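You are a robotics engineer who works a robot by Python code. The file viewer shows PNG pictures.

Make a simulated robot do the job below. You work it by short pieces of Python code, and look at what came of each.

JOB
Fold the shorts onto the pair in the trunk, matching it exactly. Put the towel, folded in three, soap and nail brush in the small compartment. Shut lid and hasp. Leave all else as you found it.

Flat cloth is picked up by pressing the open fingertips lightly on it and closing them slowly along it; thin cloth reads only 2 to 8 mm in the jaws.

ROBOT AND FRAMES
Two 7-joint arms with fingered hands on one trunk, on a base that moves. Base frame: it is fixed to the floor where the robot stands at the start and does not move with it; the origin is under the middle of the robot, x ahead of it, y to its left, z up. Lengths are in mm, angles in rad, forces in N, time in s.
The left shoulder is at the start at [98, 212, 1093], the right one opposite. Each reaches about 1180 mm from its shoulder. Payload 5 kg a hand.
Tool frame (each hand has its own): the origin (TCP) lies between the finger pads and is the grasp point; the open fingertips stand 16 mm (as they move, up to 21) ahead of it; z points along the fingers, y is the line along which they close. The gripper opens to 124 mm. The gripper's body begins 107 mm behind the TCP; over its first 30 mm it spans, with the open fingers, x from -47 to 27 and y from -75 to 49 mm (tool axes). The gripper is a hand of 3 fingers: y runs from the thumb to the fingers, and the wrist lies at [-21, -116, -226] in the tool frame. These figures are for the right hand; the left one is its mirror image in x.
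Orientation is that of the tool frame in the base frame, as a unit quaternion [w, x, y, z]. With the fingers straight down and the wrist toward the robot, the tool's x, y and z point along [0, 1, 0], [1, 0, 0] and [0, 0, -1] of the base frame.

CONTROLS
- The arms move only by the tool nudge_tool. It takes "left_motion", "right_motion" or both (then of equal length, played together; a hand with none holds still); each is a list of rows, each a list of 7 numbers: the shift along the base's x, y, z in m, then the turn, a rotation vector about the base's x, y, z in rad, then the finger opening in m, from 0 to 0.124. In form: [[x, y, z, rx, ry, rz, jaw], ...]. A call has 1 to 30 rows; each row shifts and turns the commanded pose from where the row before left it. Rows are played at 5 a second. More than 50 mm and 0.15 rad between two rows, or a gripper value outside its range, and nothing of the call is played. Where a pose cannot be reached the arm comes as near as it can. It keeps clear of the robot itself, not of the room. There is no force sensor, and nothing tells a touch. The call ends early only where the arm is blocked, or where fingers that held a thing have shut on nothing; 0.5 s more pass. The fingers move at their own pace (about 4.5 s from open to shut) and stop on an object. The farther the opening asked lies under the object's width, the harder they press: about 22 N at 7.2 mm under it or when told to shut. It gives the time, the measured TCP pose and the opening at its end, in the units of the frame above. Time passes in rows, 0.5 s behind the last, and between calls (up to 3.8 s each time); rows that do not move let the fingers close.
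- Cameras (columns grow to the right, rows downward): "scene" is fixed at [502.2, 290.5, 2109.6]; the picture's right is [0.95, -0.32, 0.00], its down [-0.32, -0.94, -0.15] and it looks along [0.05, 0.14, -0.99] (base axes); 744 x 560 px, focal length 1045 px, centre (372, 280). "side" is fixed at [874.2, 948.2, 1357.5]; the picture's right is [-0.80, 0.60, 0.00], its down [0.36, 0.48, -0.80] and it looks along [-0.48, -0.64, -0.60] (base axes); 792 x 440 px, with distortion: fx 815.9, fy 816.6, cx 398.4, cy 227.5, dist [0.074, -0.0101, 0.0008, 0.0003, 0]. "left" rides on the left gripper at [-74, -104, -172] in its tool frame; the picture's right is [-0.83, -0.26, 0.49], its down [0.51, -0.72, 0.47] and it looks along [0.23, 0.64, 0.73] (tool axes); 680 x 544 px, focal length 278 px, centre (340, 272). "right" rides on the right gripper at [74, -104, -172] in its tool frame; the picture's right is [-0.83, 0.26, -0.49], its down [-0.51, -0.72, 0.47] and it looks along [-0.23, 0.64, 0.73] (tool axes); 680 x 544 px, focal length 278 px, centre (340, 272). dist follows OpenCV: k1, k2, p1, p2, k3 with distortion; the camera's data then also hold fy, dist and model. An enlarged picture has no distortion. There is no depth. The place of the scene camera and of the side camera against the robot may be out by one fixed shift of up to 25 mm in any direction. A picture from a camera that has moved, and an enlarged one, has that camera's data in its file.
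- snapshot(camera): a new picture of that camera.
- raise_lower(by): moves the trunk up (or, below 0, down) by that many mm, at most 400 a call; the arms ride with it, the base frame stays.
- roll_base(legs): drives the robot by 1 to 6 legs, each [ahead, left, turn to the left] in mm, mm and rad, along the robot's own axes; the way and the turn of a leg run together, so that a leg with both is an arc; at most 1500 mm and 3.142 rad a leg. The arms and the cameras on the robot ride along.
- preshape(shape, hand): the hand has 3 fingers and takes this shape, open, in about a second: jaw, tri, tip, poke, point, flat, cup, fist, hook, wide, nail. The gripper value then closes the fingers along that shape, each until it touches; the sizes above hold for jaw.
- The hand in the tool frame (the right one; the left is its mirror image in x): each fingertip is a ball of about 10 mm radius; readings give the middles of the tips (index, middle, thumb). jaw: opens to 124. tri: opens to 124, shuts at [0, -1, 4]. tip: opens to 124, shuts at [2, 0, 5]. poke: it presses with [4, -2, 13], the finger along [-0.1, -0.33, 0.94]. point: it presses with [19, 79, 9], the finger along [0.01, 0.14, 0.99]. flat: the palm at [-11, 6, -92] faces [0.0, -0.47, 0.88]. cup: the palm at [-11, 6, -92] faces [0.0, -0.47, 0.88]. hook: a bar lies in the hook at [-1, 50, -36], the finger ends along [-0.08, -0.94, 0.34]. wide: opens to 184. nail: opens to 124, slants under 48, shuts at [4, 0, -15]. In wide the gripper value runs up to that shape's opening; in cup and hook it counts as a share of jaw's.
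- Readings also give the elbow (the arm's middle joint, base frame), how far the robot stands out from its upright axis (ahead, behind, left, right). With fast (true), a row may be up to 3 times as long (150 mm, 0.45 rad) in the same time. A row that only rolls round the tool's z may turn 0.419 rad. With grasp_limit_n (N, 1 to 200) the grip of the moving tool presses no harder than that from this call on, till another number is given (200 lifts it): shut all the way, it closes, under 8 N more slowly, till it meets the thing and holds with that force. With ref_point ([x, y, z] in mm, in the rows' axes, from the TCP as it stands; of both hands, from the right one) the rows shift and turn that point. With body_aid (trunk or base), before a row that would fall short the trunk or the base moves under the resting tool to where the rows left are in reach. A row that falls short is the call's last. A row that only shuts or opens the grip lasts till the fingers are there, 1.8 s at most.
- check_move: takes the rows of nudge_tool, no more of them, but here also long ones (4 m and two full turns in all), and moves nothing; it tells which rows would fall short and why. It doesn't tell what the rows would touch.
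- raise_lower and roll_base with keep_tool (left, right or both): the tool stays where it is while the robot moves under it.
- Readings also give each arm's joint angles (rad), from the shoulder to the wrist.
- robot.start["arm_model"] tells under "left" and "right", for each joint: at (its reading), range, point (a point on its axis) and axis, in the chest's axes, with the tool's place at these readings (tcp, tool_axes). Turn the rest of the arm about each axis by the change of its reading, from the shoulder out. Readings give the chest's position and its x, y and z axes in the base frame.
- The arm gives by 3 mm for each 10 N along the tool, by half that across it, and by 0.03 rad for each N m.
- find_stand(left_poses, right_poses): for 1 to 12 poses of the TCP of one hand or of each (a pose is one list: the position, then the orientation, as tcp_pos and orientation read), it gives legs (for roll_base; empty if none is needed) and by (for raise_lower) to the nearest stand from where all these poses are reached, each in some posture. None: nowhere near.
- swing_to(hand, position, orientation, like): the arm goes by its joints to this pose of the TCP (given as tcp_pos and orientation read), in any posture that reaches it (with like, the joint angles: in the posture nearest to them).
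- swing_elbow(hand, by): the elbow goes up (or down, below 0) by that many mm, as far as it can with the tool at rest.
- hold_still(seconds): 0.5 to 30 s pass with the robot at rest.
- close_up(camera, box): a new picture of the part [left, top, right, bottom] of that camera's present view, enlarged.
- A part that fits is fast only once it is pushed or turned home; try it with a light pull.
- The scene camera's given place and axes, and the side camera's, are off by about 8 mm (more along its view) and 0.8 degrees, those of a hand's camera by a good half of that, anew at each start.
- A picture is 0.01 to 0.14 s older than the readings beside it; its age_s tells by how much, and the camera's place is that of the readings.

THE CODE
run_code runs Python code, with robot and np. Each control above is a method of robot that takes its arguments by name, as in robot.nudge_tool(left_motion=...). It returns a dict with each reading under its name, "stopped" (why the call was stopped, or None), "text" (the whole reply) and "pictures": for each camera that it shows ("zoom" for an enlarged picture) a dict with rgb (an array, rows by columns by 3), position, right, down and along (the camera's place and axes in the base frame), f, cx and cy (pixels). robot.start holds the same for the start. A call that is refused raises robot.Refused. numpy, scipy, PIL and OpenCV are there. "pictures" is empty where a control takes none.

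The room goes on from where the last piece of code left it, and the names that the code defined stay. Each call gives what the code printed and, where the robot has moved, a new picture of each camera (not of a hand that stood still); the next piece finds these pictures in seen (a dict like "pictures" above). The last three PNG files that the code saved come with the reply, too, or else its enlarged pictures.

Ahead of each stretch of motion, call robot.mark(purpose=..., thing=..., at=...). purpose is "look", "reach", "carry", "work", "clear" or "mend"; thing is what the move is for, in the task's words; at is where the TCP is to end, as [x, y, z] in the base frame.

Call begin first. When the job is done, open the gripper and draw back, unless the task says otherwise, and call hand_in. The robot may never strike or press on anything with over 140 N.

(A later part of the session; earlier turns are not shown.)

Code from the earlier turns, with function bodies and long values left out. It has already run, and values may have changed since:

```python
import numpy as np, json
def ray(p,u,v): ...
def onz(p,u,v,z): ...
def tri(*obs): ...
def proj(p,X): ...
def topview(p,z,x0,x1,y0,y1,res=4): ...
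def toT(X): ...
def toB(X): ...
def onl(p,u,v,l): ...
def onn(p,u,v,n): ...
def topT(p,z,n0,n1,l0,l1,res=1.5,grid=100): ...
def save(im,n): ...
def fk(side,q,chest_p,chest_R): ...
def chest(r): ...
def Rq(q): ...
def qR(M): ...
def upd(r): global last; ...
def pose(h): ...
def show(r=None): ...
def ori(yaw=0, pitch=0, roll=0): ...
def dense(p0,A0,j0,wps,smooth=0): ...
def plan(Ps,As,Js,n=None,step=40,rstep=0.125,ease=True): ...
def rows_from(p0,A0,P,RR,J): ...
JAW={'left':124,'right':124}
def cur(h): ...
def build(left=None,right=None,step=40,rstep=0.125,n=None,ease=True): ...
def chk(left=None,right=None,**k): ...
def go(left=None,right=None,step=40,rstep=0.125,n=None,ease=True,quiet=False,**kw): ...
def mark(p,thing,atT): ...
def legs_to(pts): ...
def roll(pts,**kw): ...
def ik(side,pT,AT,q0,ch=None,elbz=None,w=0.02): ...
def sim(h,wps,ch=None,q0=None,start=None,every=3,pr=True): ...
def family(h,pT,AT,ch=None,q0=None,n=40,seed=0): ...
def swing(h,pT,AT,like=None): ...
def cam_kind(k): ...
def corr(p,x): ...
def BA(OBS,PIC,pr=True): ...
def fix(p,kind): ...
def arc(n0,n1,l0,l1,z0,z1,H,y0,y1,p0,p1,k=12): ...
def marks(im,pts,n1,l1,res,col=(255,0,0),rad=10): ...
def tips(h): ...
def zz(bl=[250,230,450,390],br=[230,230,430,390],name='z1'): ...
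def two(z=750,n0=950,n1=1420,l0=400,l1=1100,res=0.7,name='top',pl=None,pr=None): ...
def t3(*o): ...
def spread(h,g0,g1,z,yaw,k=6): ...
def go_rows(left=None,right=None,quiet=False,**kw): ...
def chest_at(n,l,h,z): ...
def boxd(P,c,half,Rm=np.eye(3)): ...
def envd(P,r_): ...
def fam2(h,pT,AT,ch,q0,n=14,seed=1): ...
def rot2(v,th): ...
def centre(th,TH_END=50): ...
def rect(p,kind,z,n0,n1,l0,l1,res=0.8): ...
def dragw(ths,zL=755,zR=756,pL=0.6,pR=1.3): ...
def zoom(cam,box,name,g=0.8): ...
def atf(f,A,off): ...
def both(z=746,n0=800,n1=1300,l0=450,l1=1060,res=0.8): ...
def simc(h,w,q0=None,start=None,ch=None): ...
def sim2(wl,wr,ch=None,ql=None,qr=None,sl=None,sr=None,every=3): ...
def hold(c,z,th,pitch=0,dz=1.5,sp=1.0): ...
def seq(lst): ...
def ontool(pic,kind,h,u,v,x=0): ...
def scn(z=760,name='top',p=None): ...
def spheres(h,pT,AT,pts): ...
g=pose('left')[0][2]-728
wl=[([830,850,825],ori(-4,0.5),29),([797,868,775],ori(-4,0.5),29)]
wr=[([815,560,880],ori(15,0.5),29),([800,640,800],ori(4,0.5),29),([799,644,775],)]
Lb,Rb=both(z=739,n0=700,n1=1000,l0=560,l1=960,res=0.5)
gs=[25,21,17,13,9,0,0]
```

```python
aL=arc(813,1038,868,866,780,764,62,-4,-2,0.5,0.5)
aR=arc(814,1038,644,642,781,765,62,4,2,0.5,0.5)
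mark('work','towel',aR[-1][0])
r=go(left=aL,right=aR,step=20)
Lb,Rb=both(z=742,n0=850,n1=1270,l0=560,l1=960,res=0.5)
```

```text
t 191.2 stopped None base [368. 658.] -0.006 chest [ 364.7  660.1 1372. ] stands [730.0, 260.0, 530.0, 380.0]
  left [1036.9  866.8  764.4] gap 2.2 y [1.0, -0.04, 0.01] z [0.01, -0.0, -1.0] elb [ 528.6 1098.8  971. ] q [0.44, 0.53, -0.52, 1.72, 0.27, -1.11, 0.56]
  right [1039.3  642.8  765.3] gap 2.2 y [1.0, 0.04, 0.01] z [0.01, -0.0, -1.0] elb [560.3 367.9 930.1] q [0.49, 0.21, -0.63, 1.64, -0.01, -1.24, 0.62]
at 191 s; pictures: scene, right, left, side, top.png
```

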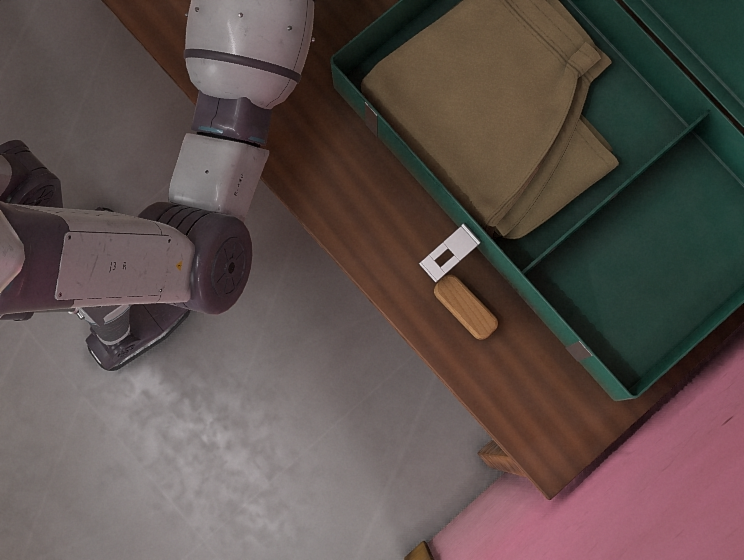

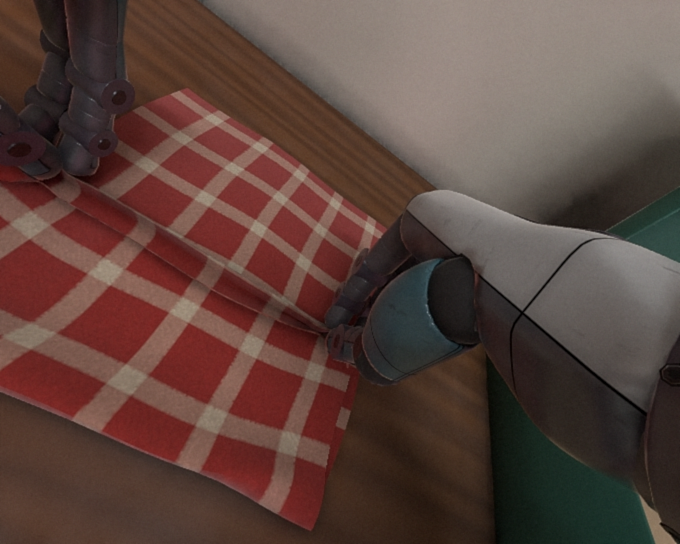

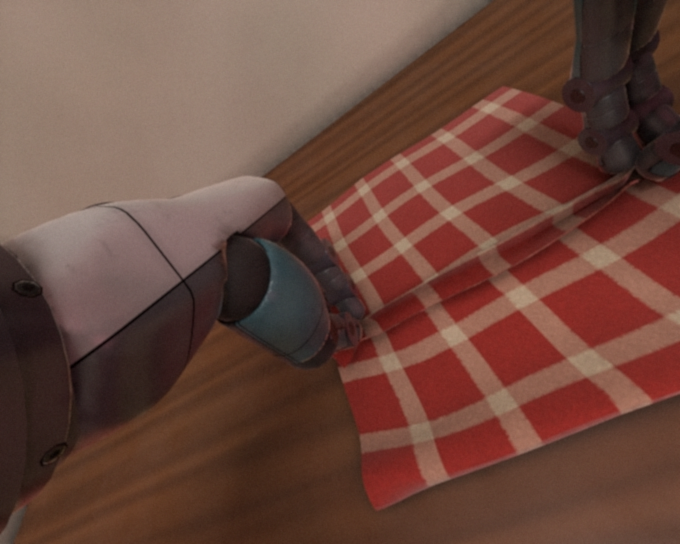

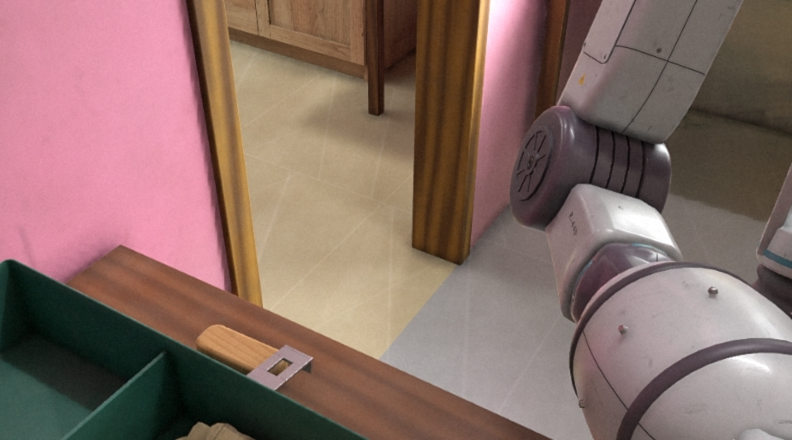

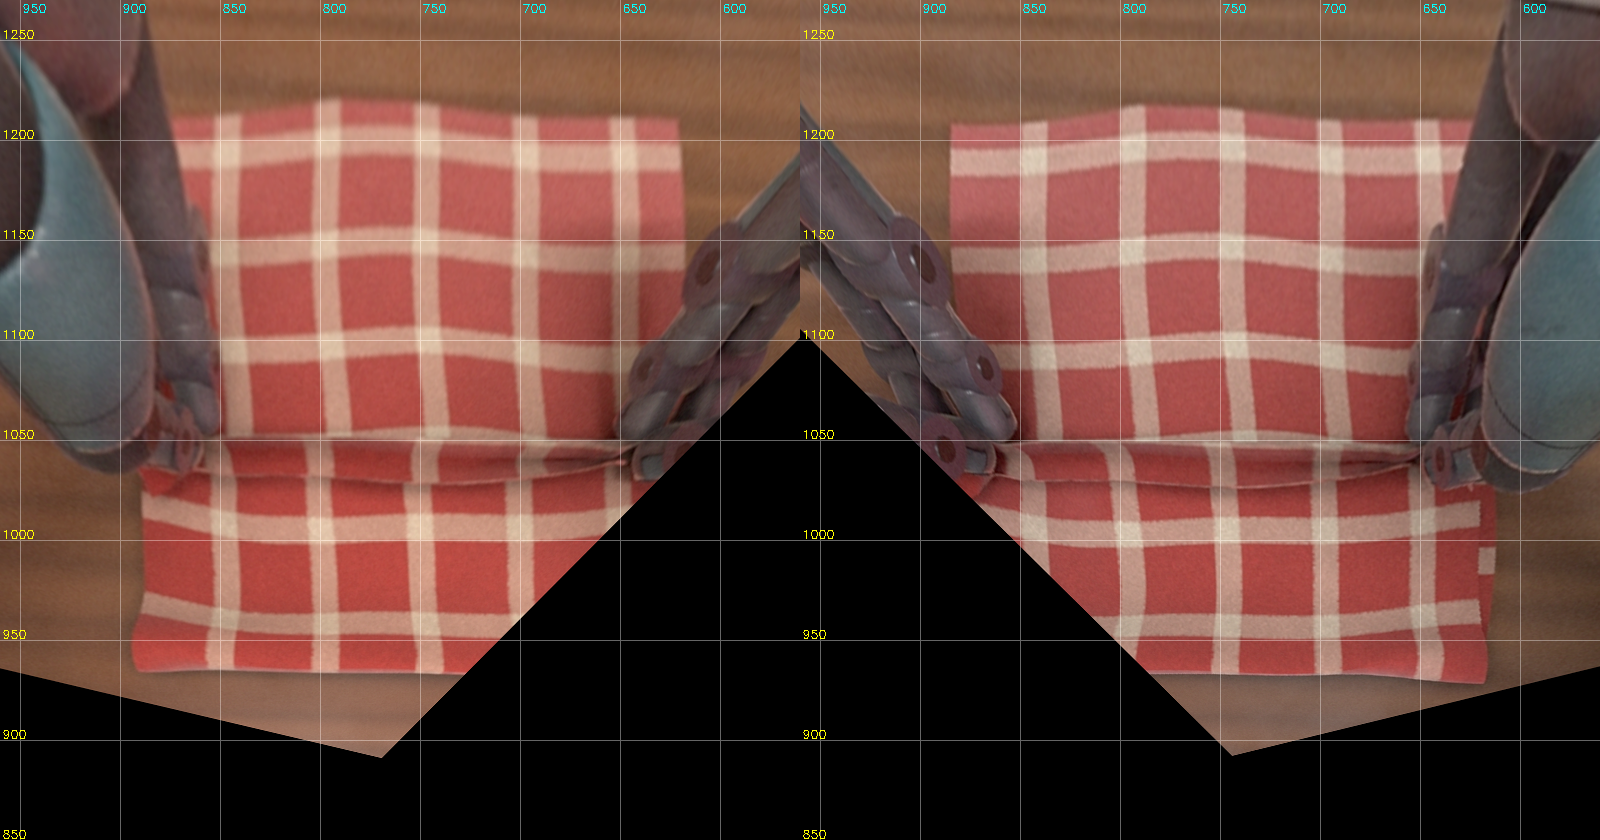

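```python
mark('work','towel',[1012,642,765])
r=go(left=[([1012,866,795],),([985,866,812],),([1000,866,790],),([1012,866,764],)],right=[([1012,642,796],),([985,642,813],),([1000,642,791],),([1012,642,765],)],step=16)
Lb,Rb=both(z=741,n0=870,n1=1250,l0=560,l1=960,res=0.5)
```

```text
t 193.4 stopped None base [368. 658.] -0.006 chest [ 365.8  660.  1371.2] stands [700.0, 260.0, 540.0, 380.0]
  left [1011.3  866.6  764.9] gap 2.2 y [1.0, -0.04, 0.01] z [0.01, -0.0, -1.0] elb [ 508.  1109.4  969.2] q [0.39, 0.56, -0.51, 1.79, 0.25, -1.12, 0.58]
  right [1013.6  643.1  765.7] gap 2.2 y [1.0, 0.04, 0.01] z [0.01, -0.0, -1.0] elb [541.5 359.9 923. ] q [0.46, 0.23, -0.63, 1.71, -0.03, -1.26, 0.64]
at 193 s; pictures: scene, right, left, side, top.png
```

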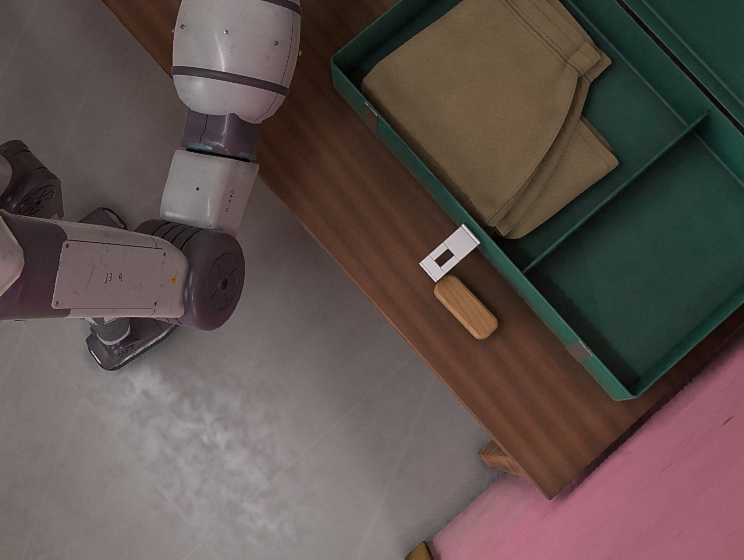

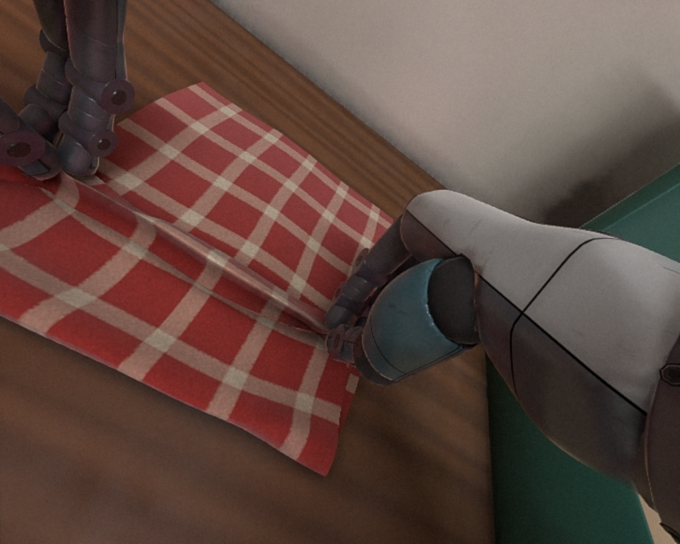

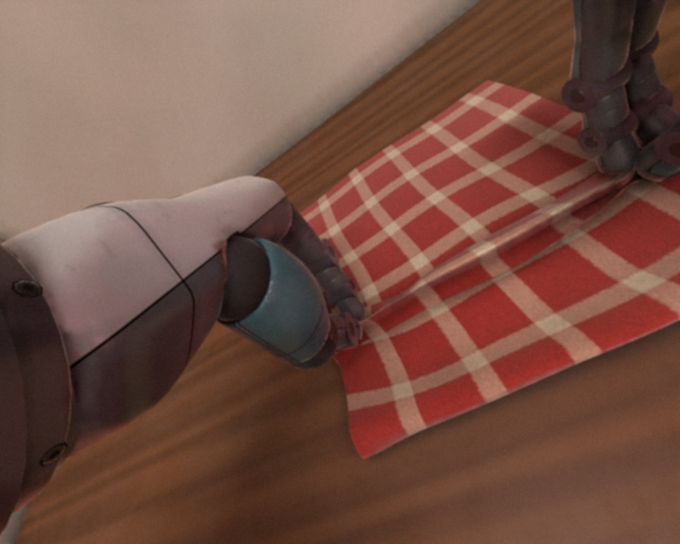

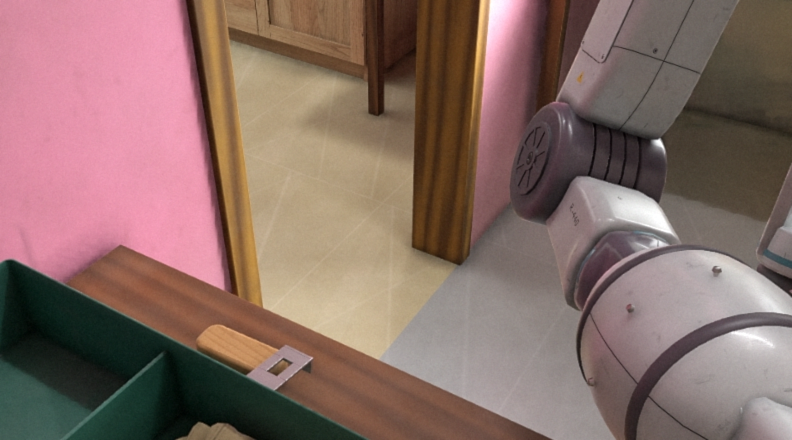

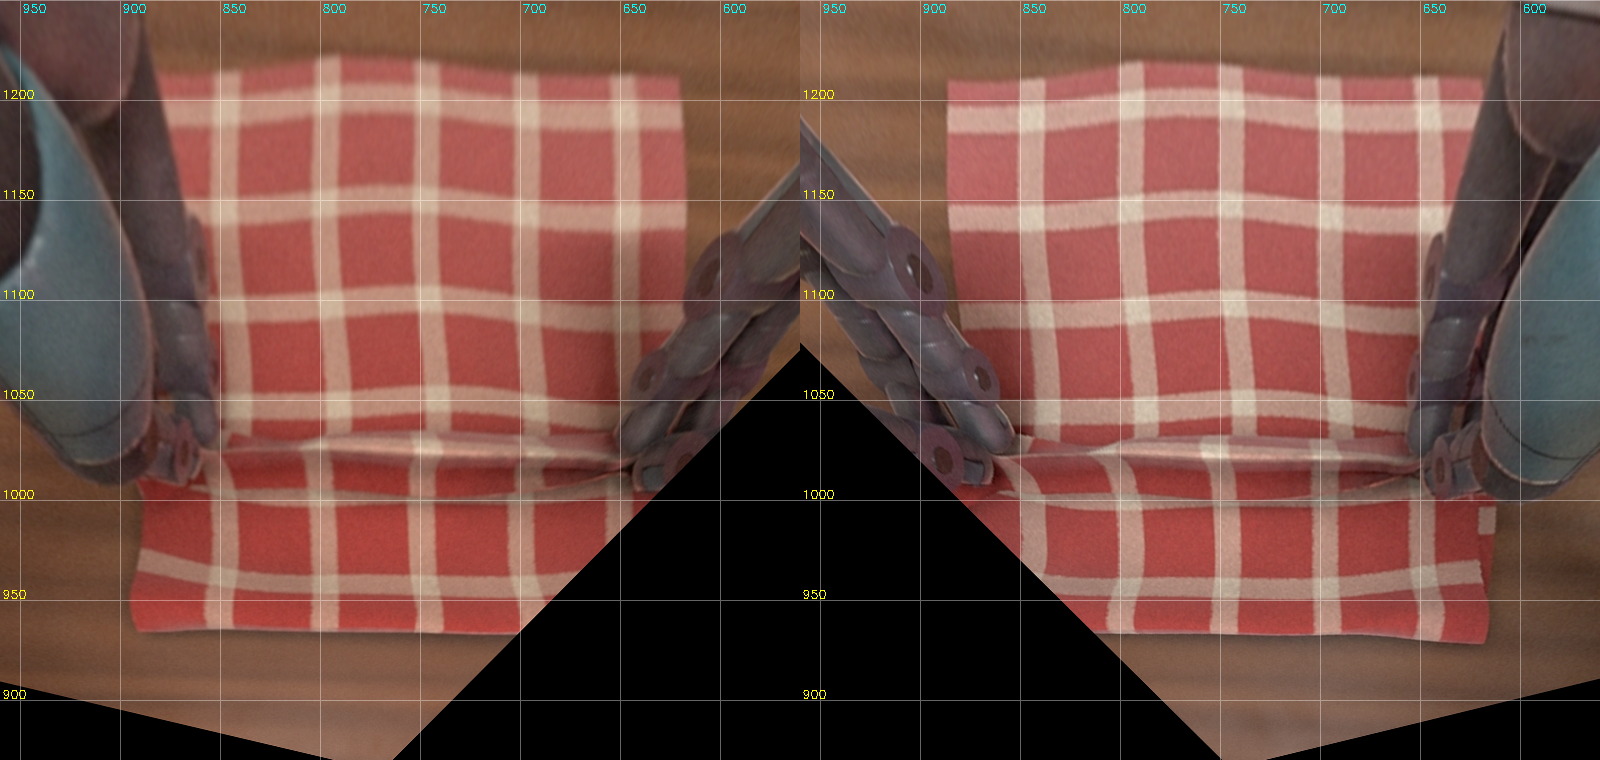

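```python
pts=[(995,795),(950,838),(915,858),(885,856),(878,838),(895,842),(915,843),(945,826),(980,795),(1008,764)]
mark('work','towel',[1008,642,765])
r=go(left=[([n_,866,z_],) for n_,z_ in pts],right=[([n_,642,z_+1],) for n_,z_ in pts],step=18)
Lb,Rb=both(z=741,n0=870,n1=1250,l0=560,l1=960,res=0.5)
```

```text
t 198.1 stopped None base [368. 658.] -0.006 chest [ 364.8  659.8 1371.9] stands [700.0, 260.0, 550.0, 380.0]
  left [1007.2  866.8  765. ] gap 2.2 y [1.0, -0.04, 0.01] z [0.01, -0.0, -1.0] elb [ 505.7 1111.4  971. ] q [0.38, 0.56, -0.52, 1.79, 0.25, -1.12, 0.59]
  right [1009.1  642.7  766.1] gap 2.2 y [1.0, 0.04, 0.01] z [0.01, -0.0, -1.0] elb [537.5 360.3 923. ] q [0.44, 0.23, -0.63, 1.72, -0.04, -1.26, 0.64]
at 198 s; pictures: scene, right, left, side, top.png
```

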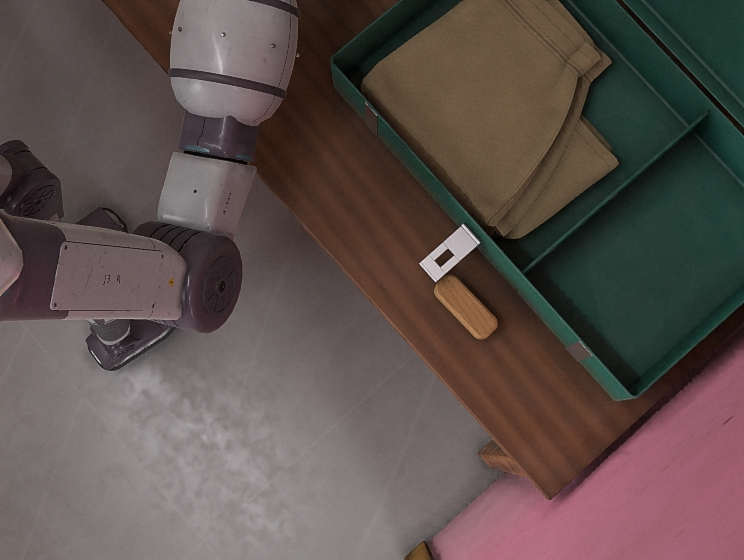

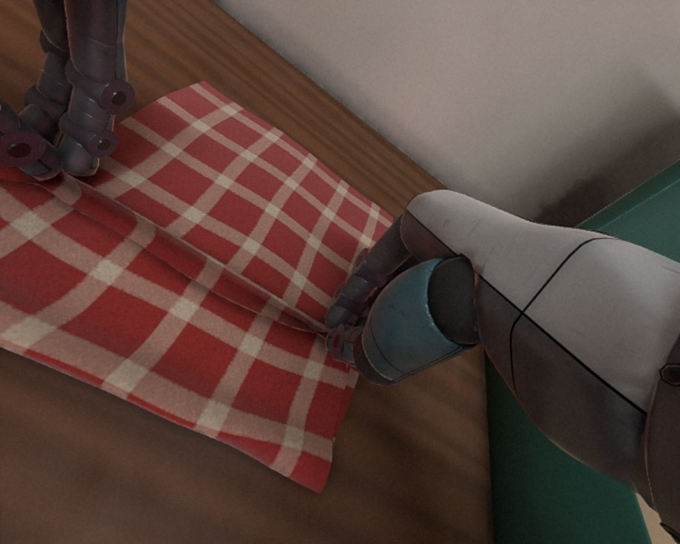

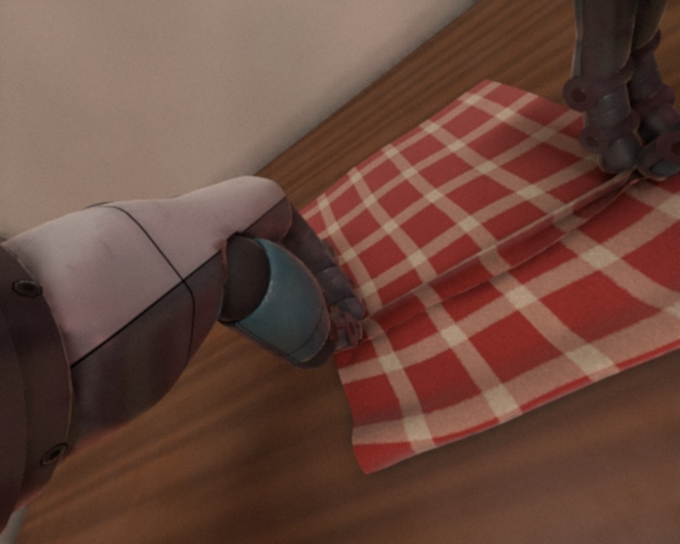

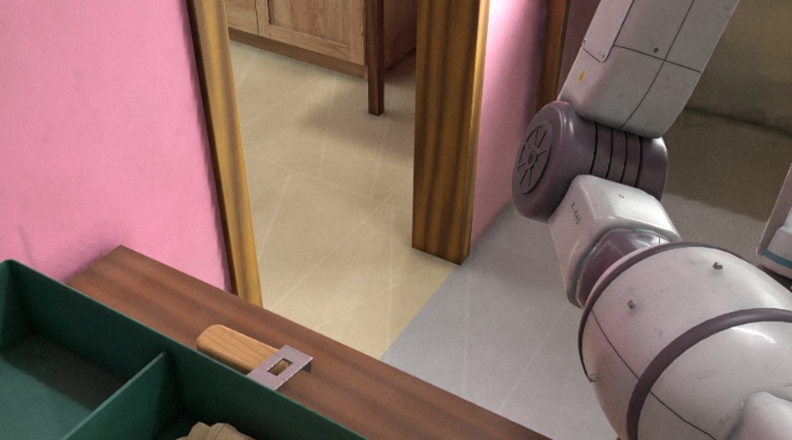

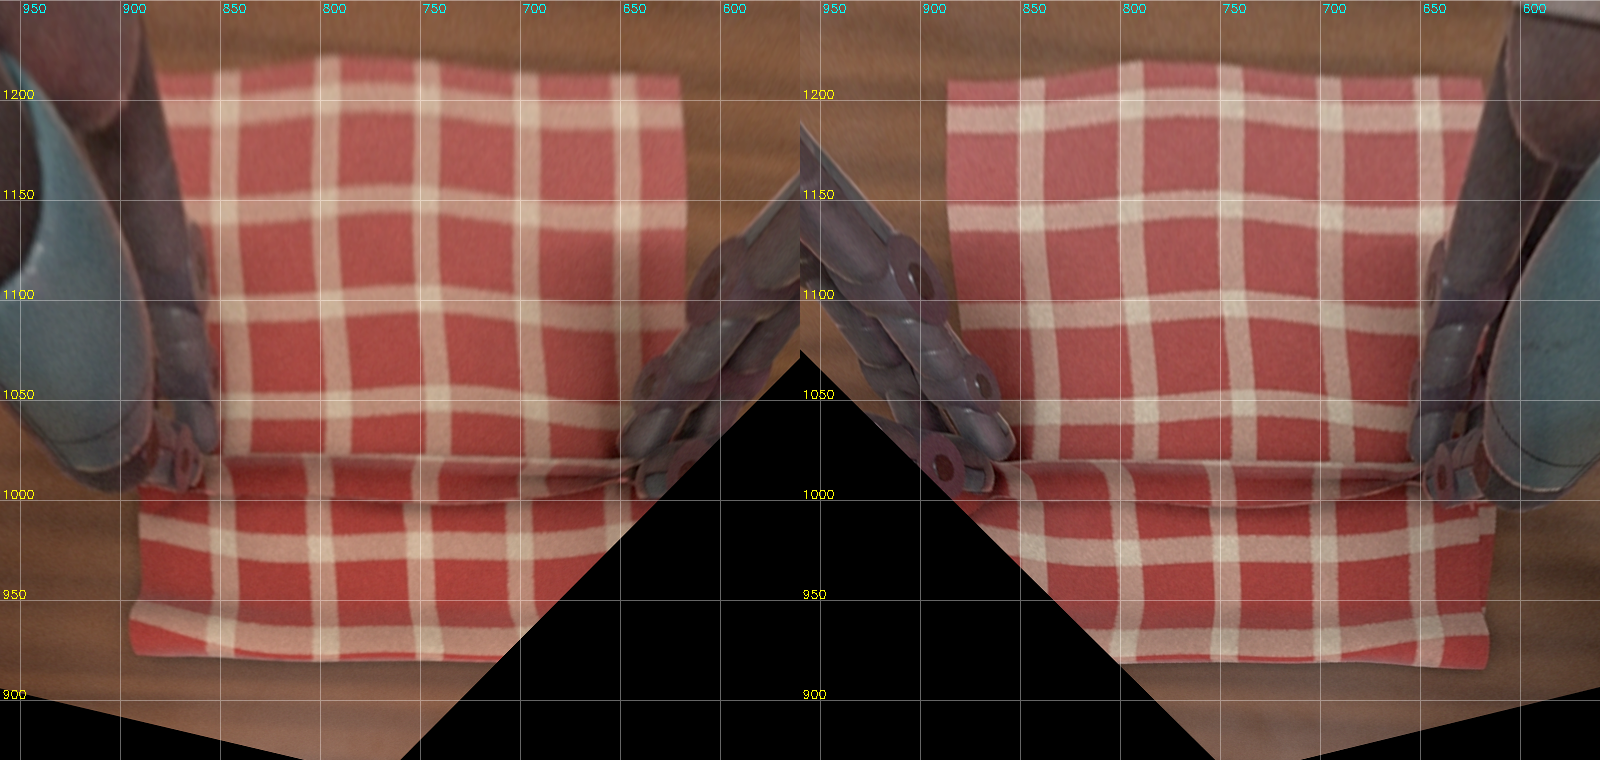

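```python
show()
for c in ['scene','side','left','right']:
    r=robot.snapshot(camera=c)
    seen[c]=r['pictures'][c]
from PIL import Image
import inspect
Image.fromarray(seen['scene']['rgb']).save('a.png')
Image.fromarray(seen['side']['rgb']).save('b.png')
Image.fromarray(np.hstack([seen['left']['rgb'],seen['right']['rgb']])).save('c.png')
```

```text
t 198.1 stopped None base [368. 658.] -0.006 chest [ 364.8  659.8 1371.9] stands [700.0, 260.0, 550.0, 380.0]
  left [1007.2  866.8  765. ] gap 2.2 y [1.0, -0.04, 0.01] z [0.01, -0.0, -1.0] elb [ 505.7 1111.4  971. ] q [0.38, 0.56, -0.52, 1.79, 0.25, -1.12, 0.59]
  right [1009.1  642.7  766.1] gap 2.2 y [1.0, 0.04, 0.01] z [0.01, -0.0, -1.0] elb [537.5 360.3 923. ] q [0.44, 0.23, -0.63, 1.72, -0.04, -1.26, 0.64]
at 198 s; pictures: a.png, b.png, c.png
```

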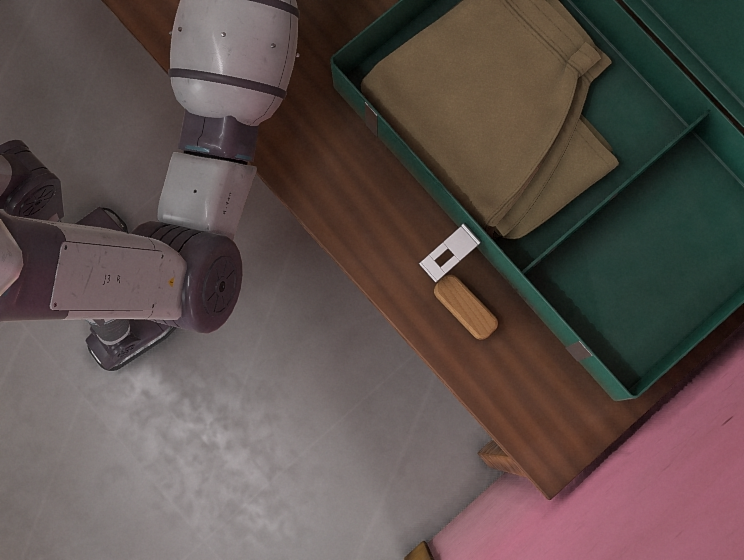

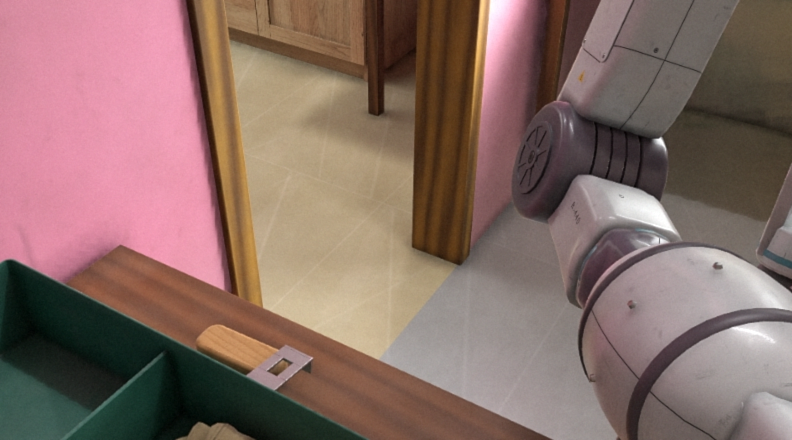

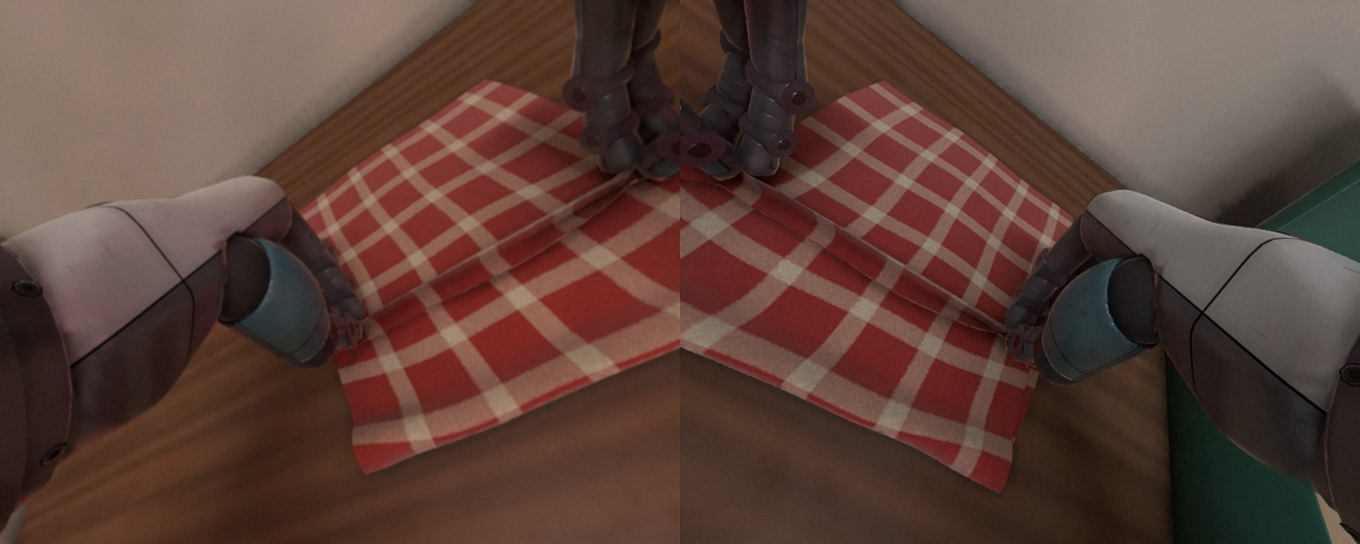

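```python
Lb,Rb=both(z=748,n0=850,n1=1280,l0=560,l1=960,res=0.6)
zl=zoom('left',[290,240,470,400],'zl')
zr=zoom('right',[210,240,390,400],'zr')
```

```text
at 198 s; pictures: top.png, zl.png, zr.png
```

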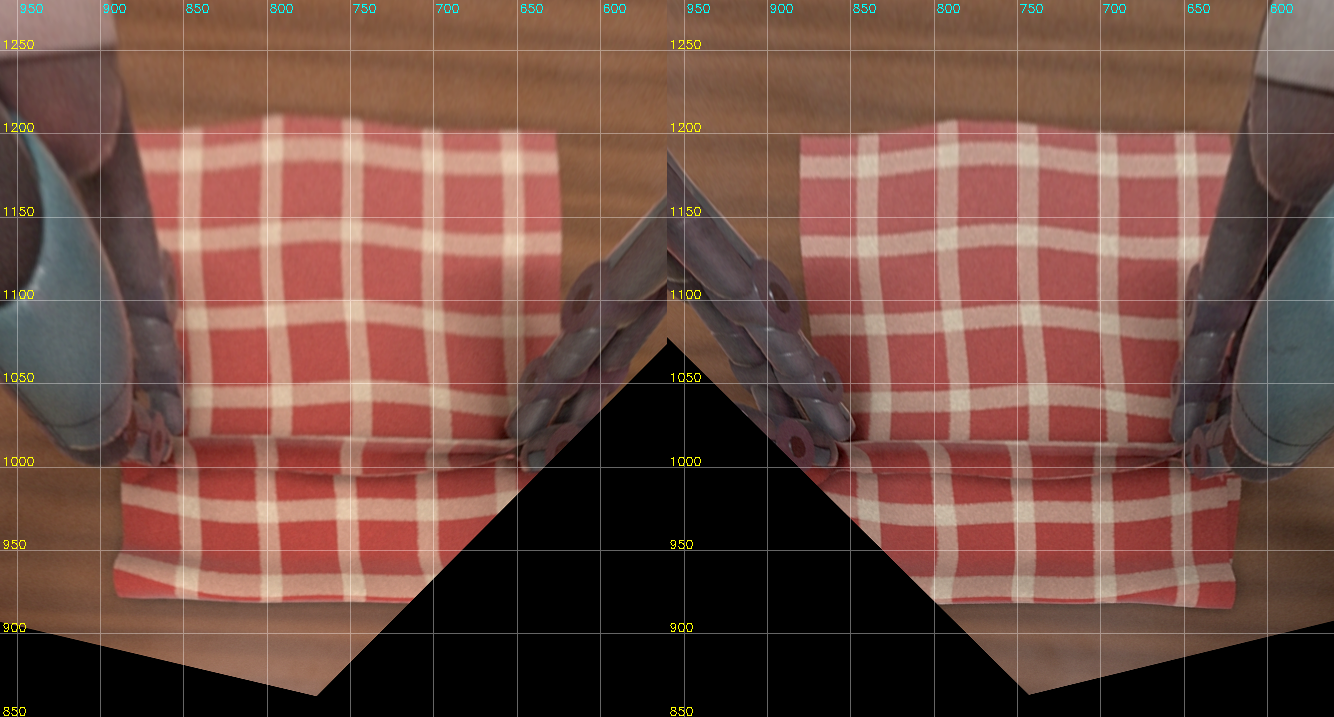

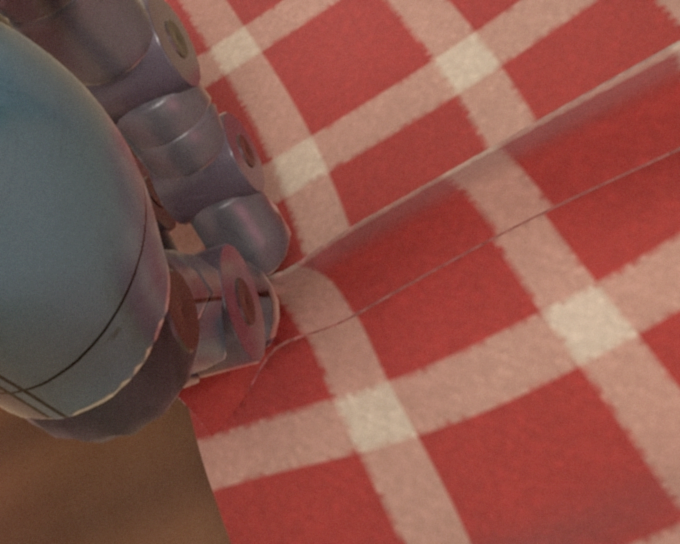

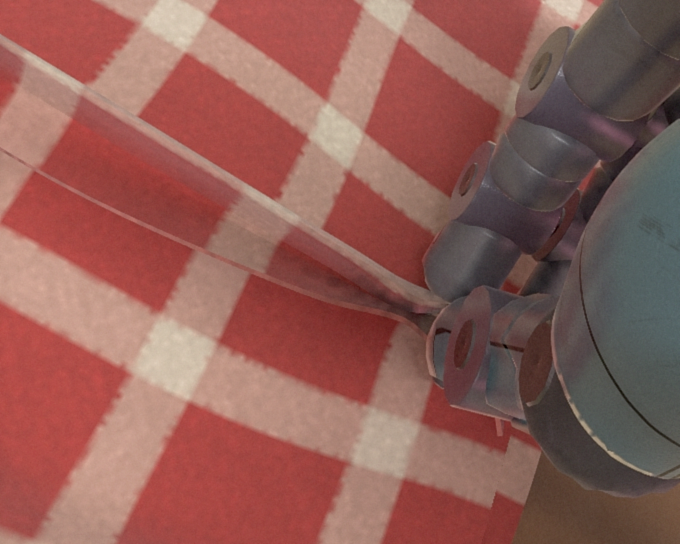

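```python
mark('clear','towel',[1000,755,790])
pl,Al=cur('left');pr,Ar=cur('right')
go_rows(left=[(pl+[2,0,1],Al,8),(pl+[4,0,2],Al,14),(pl+[6,0,6],Al,18),(pl+[6,0,14],Al,20),(pl+[4,0,24],Al,20),(pl+[0,0,30],Al,20)],
        right=[(pr+[2,0,1],Ar,8),(pr+[4,0,2],Ar,14),(pr+[6,0,6],Ar,18),(pr+[6,0,14],Ar,20),(pr+[4,0,24],Ar,20),(pr+[0,0,30],Ar,20)])
Lb,Rb=both(z=746,n0=850,n1=1280,l0=560,l1=960,res=0.6)
zl=zoom('left',[290,240,470,400],'zl')
zr=zoom('right',[210,240,390,400],'zr')
```

```text
t 199.9 stopped None base [368. 658.] -0.006 chest [ 365.1  660.  1371.8] stands [710.0, 260.0, 550.0, 380.0]
  left [1006.9  866.6  793.9] gap 18.1 y [1.0, -0.04, 0.01] z [0.01, -0.0, -1.0] elb [ 510.4 1117.2  974.9] q [0.4, 0.58, -0.5, 1.84, 0.27, -1.18, 0.59]
  right [1009.4  642.7  795. ] gap 19.0 y [1.0, 0.04, 0.01] z [0.01, -0.0, -1.0] elb [543.5 359.9 925. ] q [0.46, 0.23, -0.62, 1.77, -0.02, -1.32, 0.62]
at 200 s; pictures: scene, right, left, side, top.png, zl.png, zr.png
```

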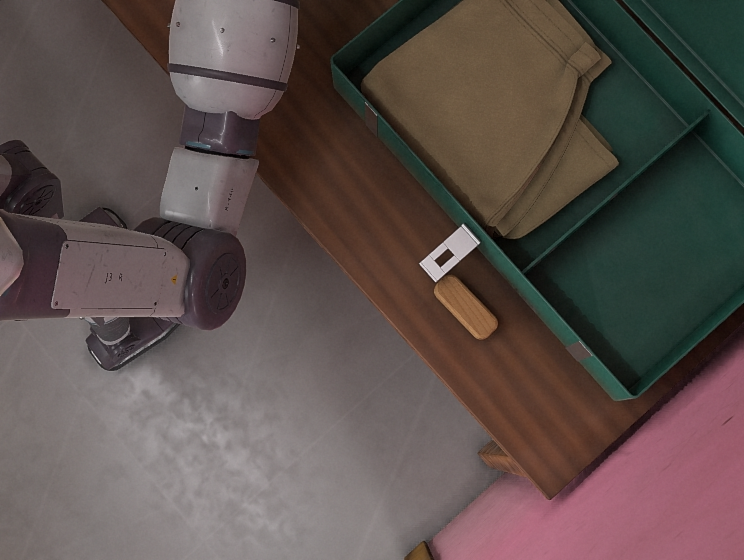

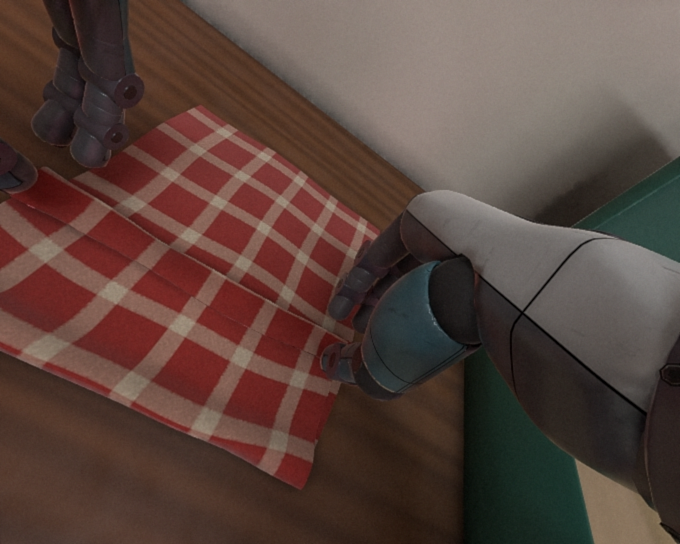

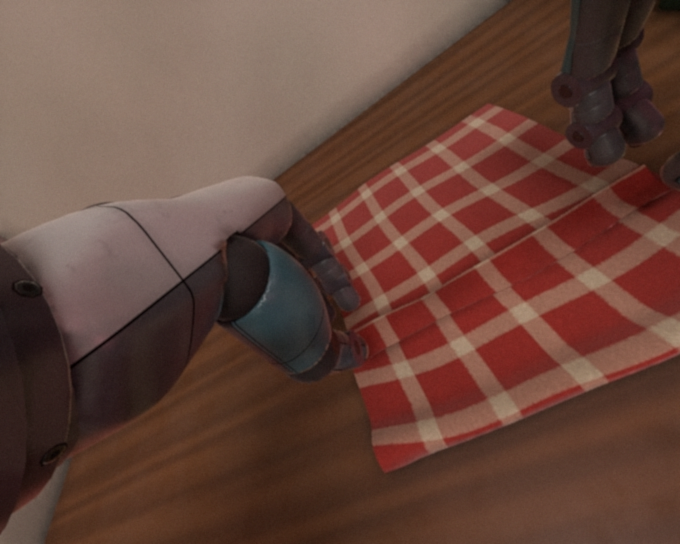

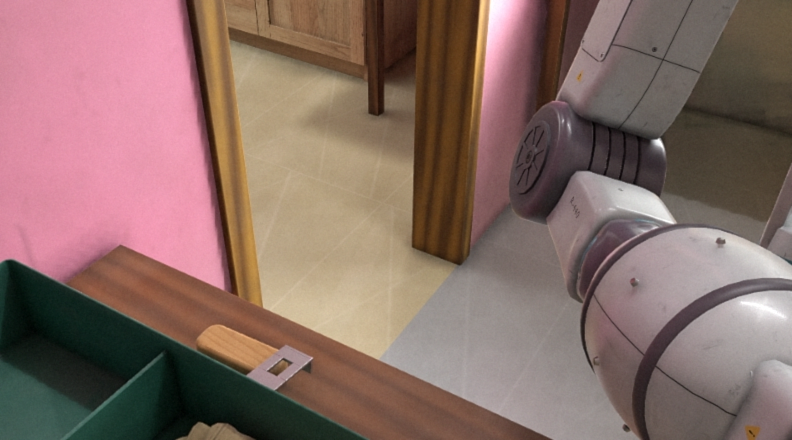

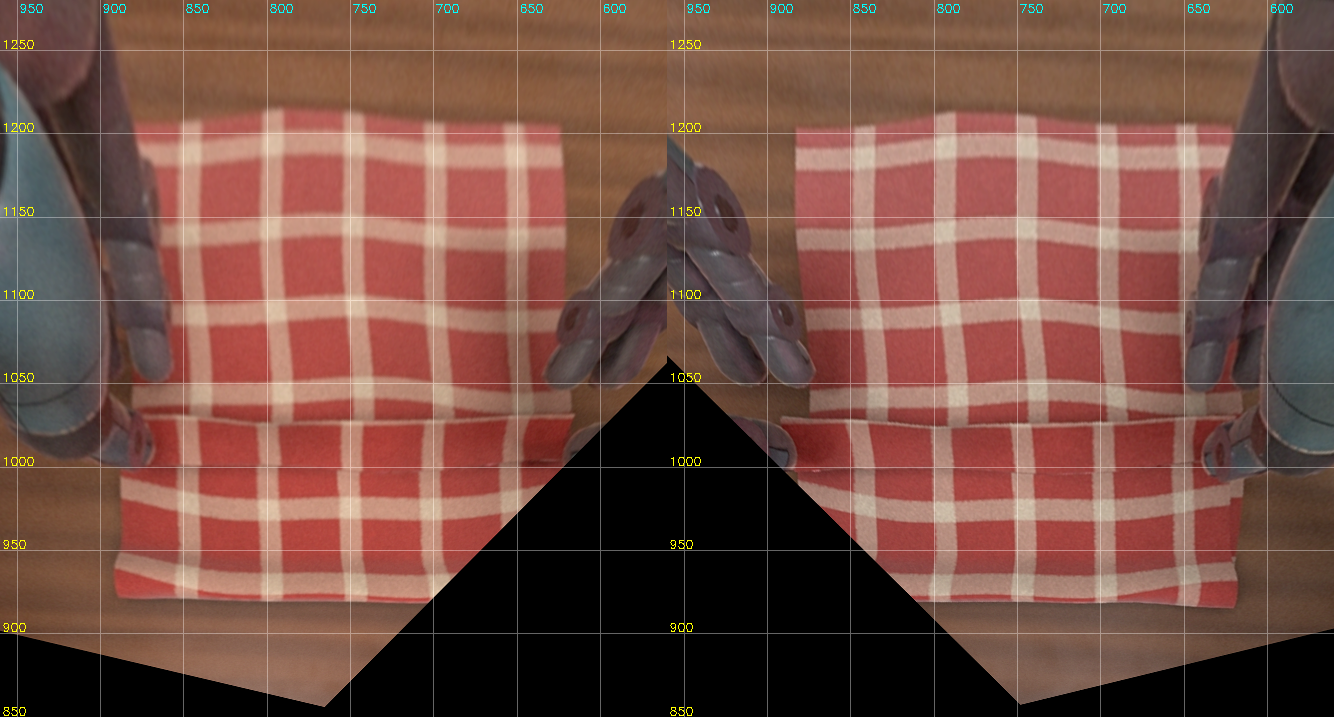

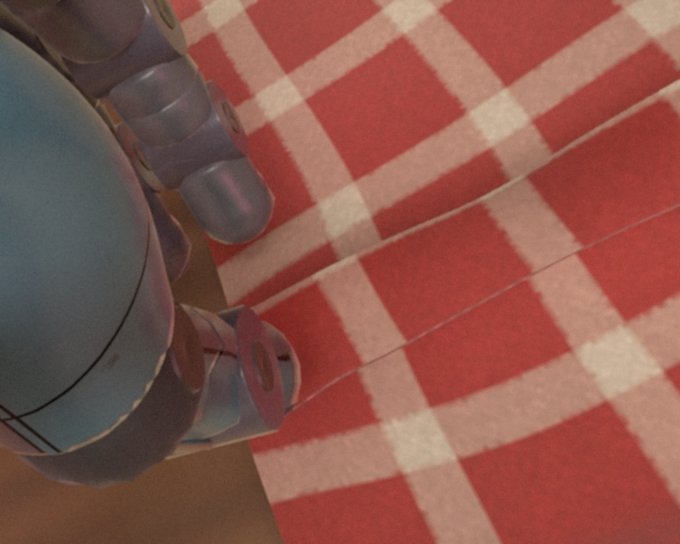

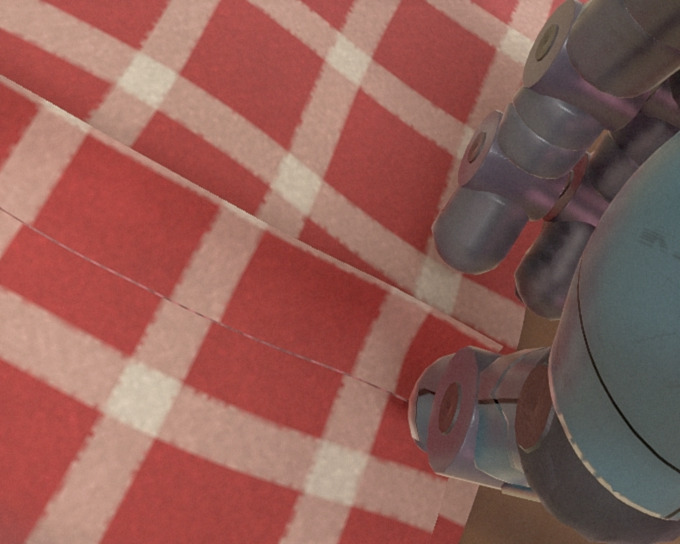

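```python
Lb,Rb=both(z=741,n0=980,n1=1260,l0=580,l1=920,res=0.5)
```

```text
at 200 s; pictures: top.png
```

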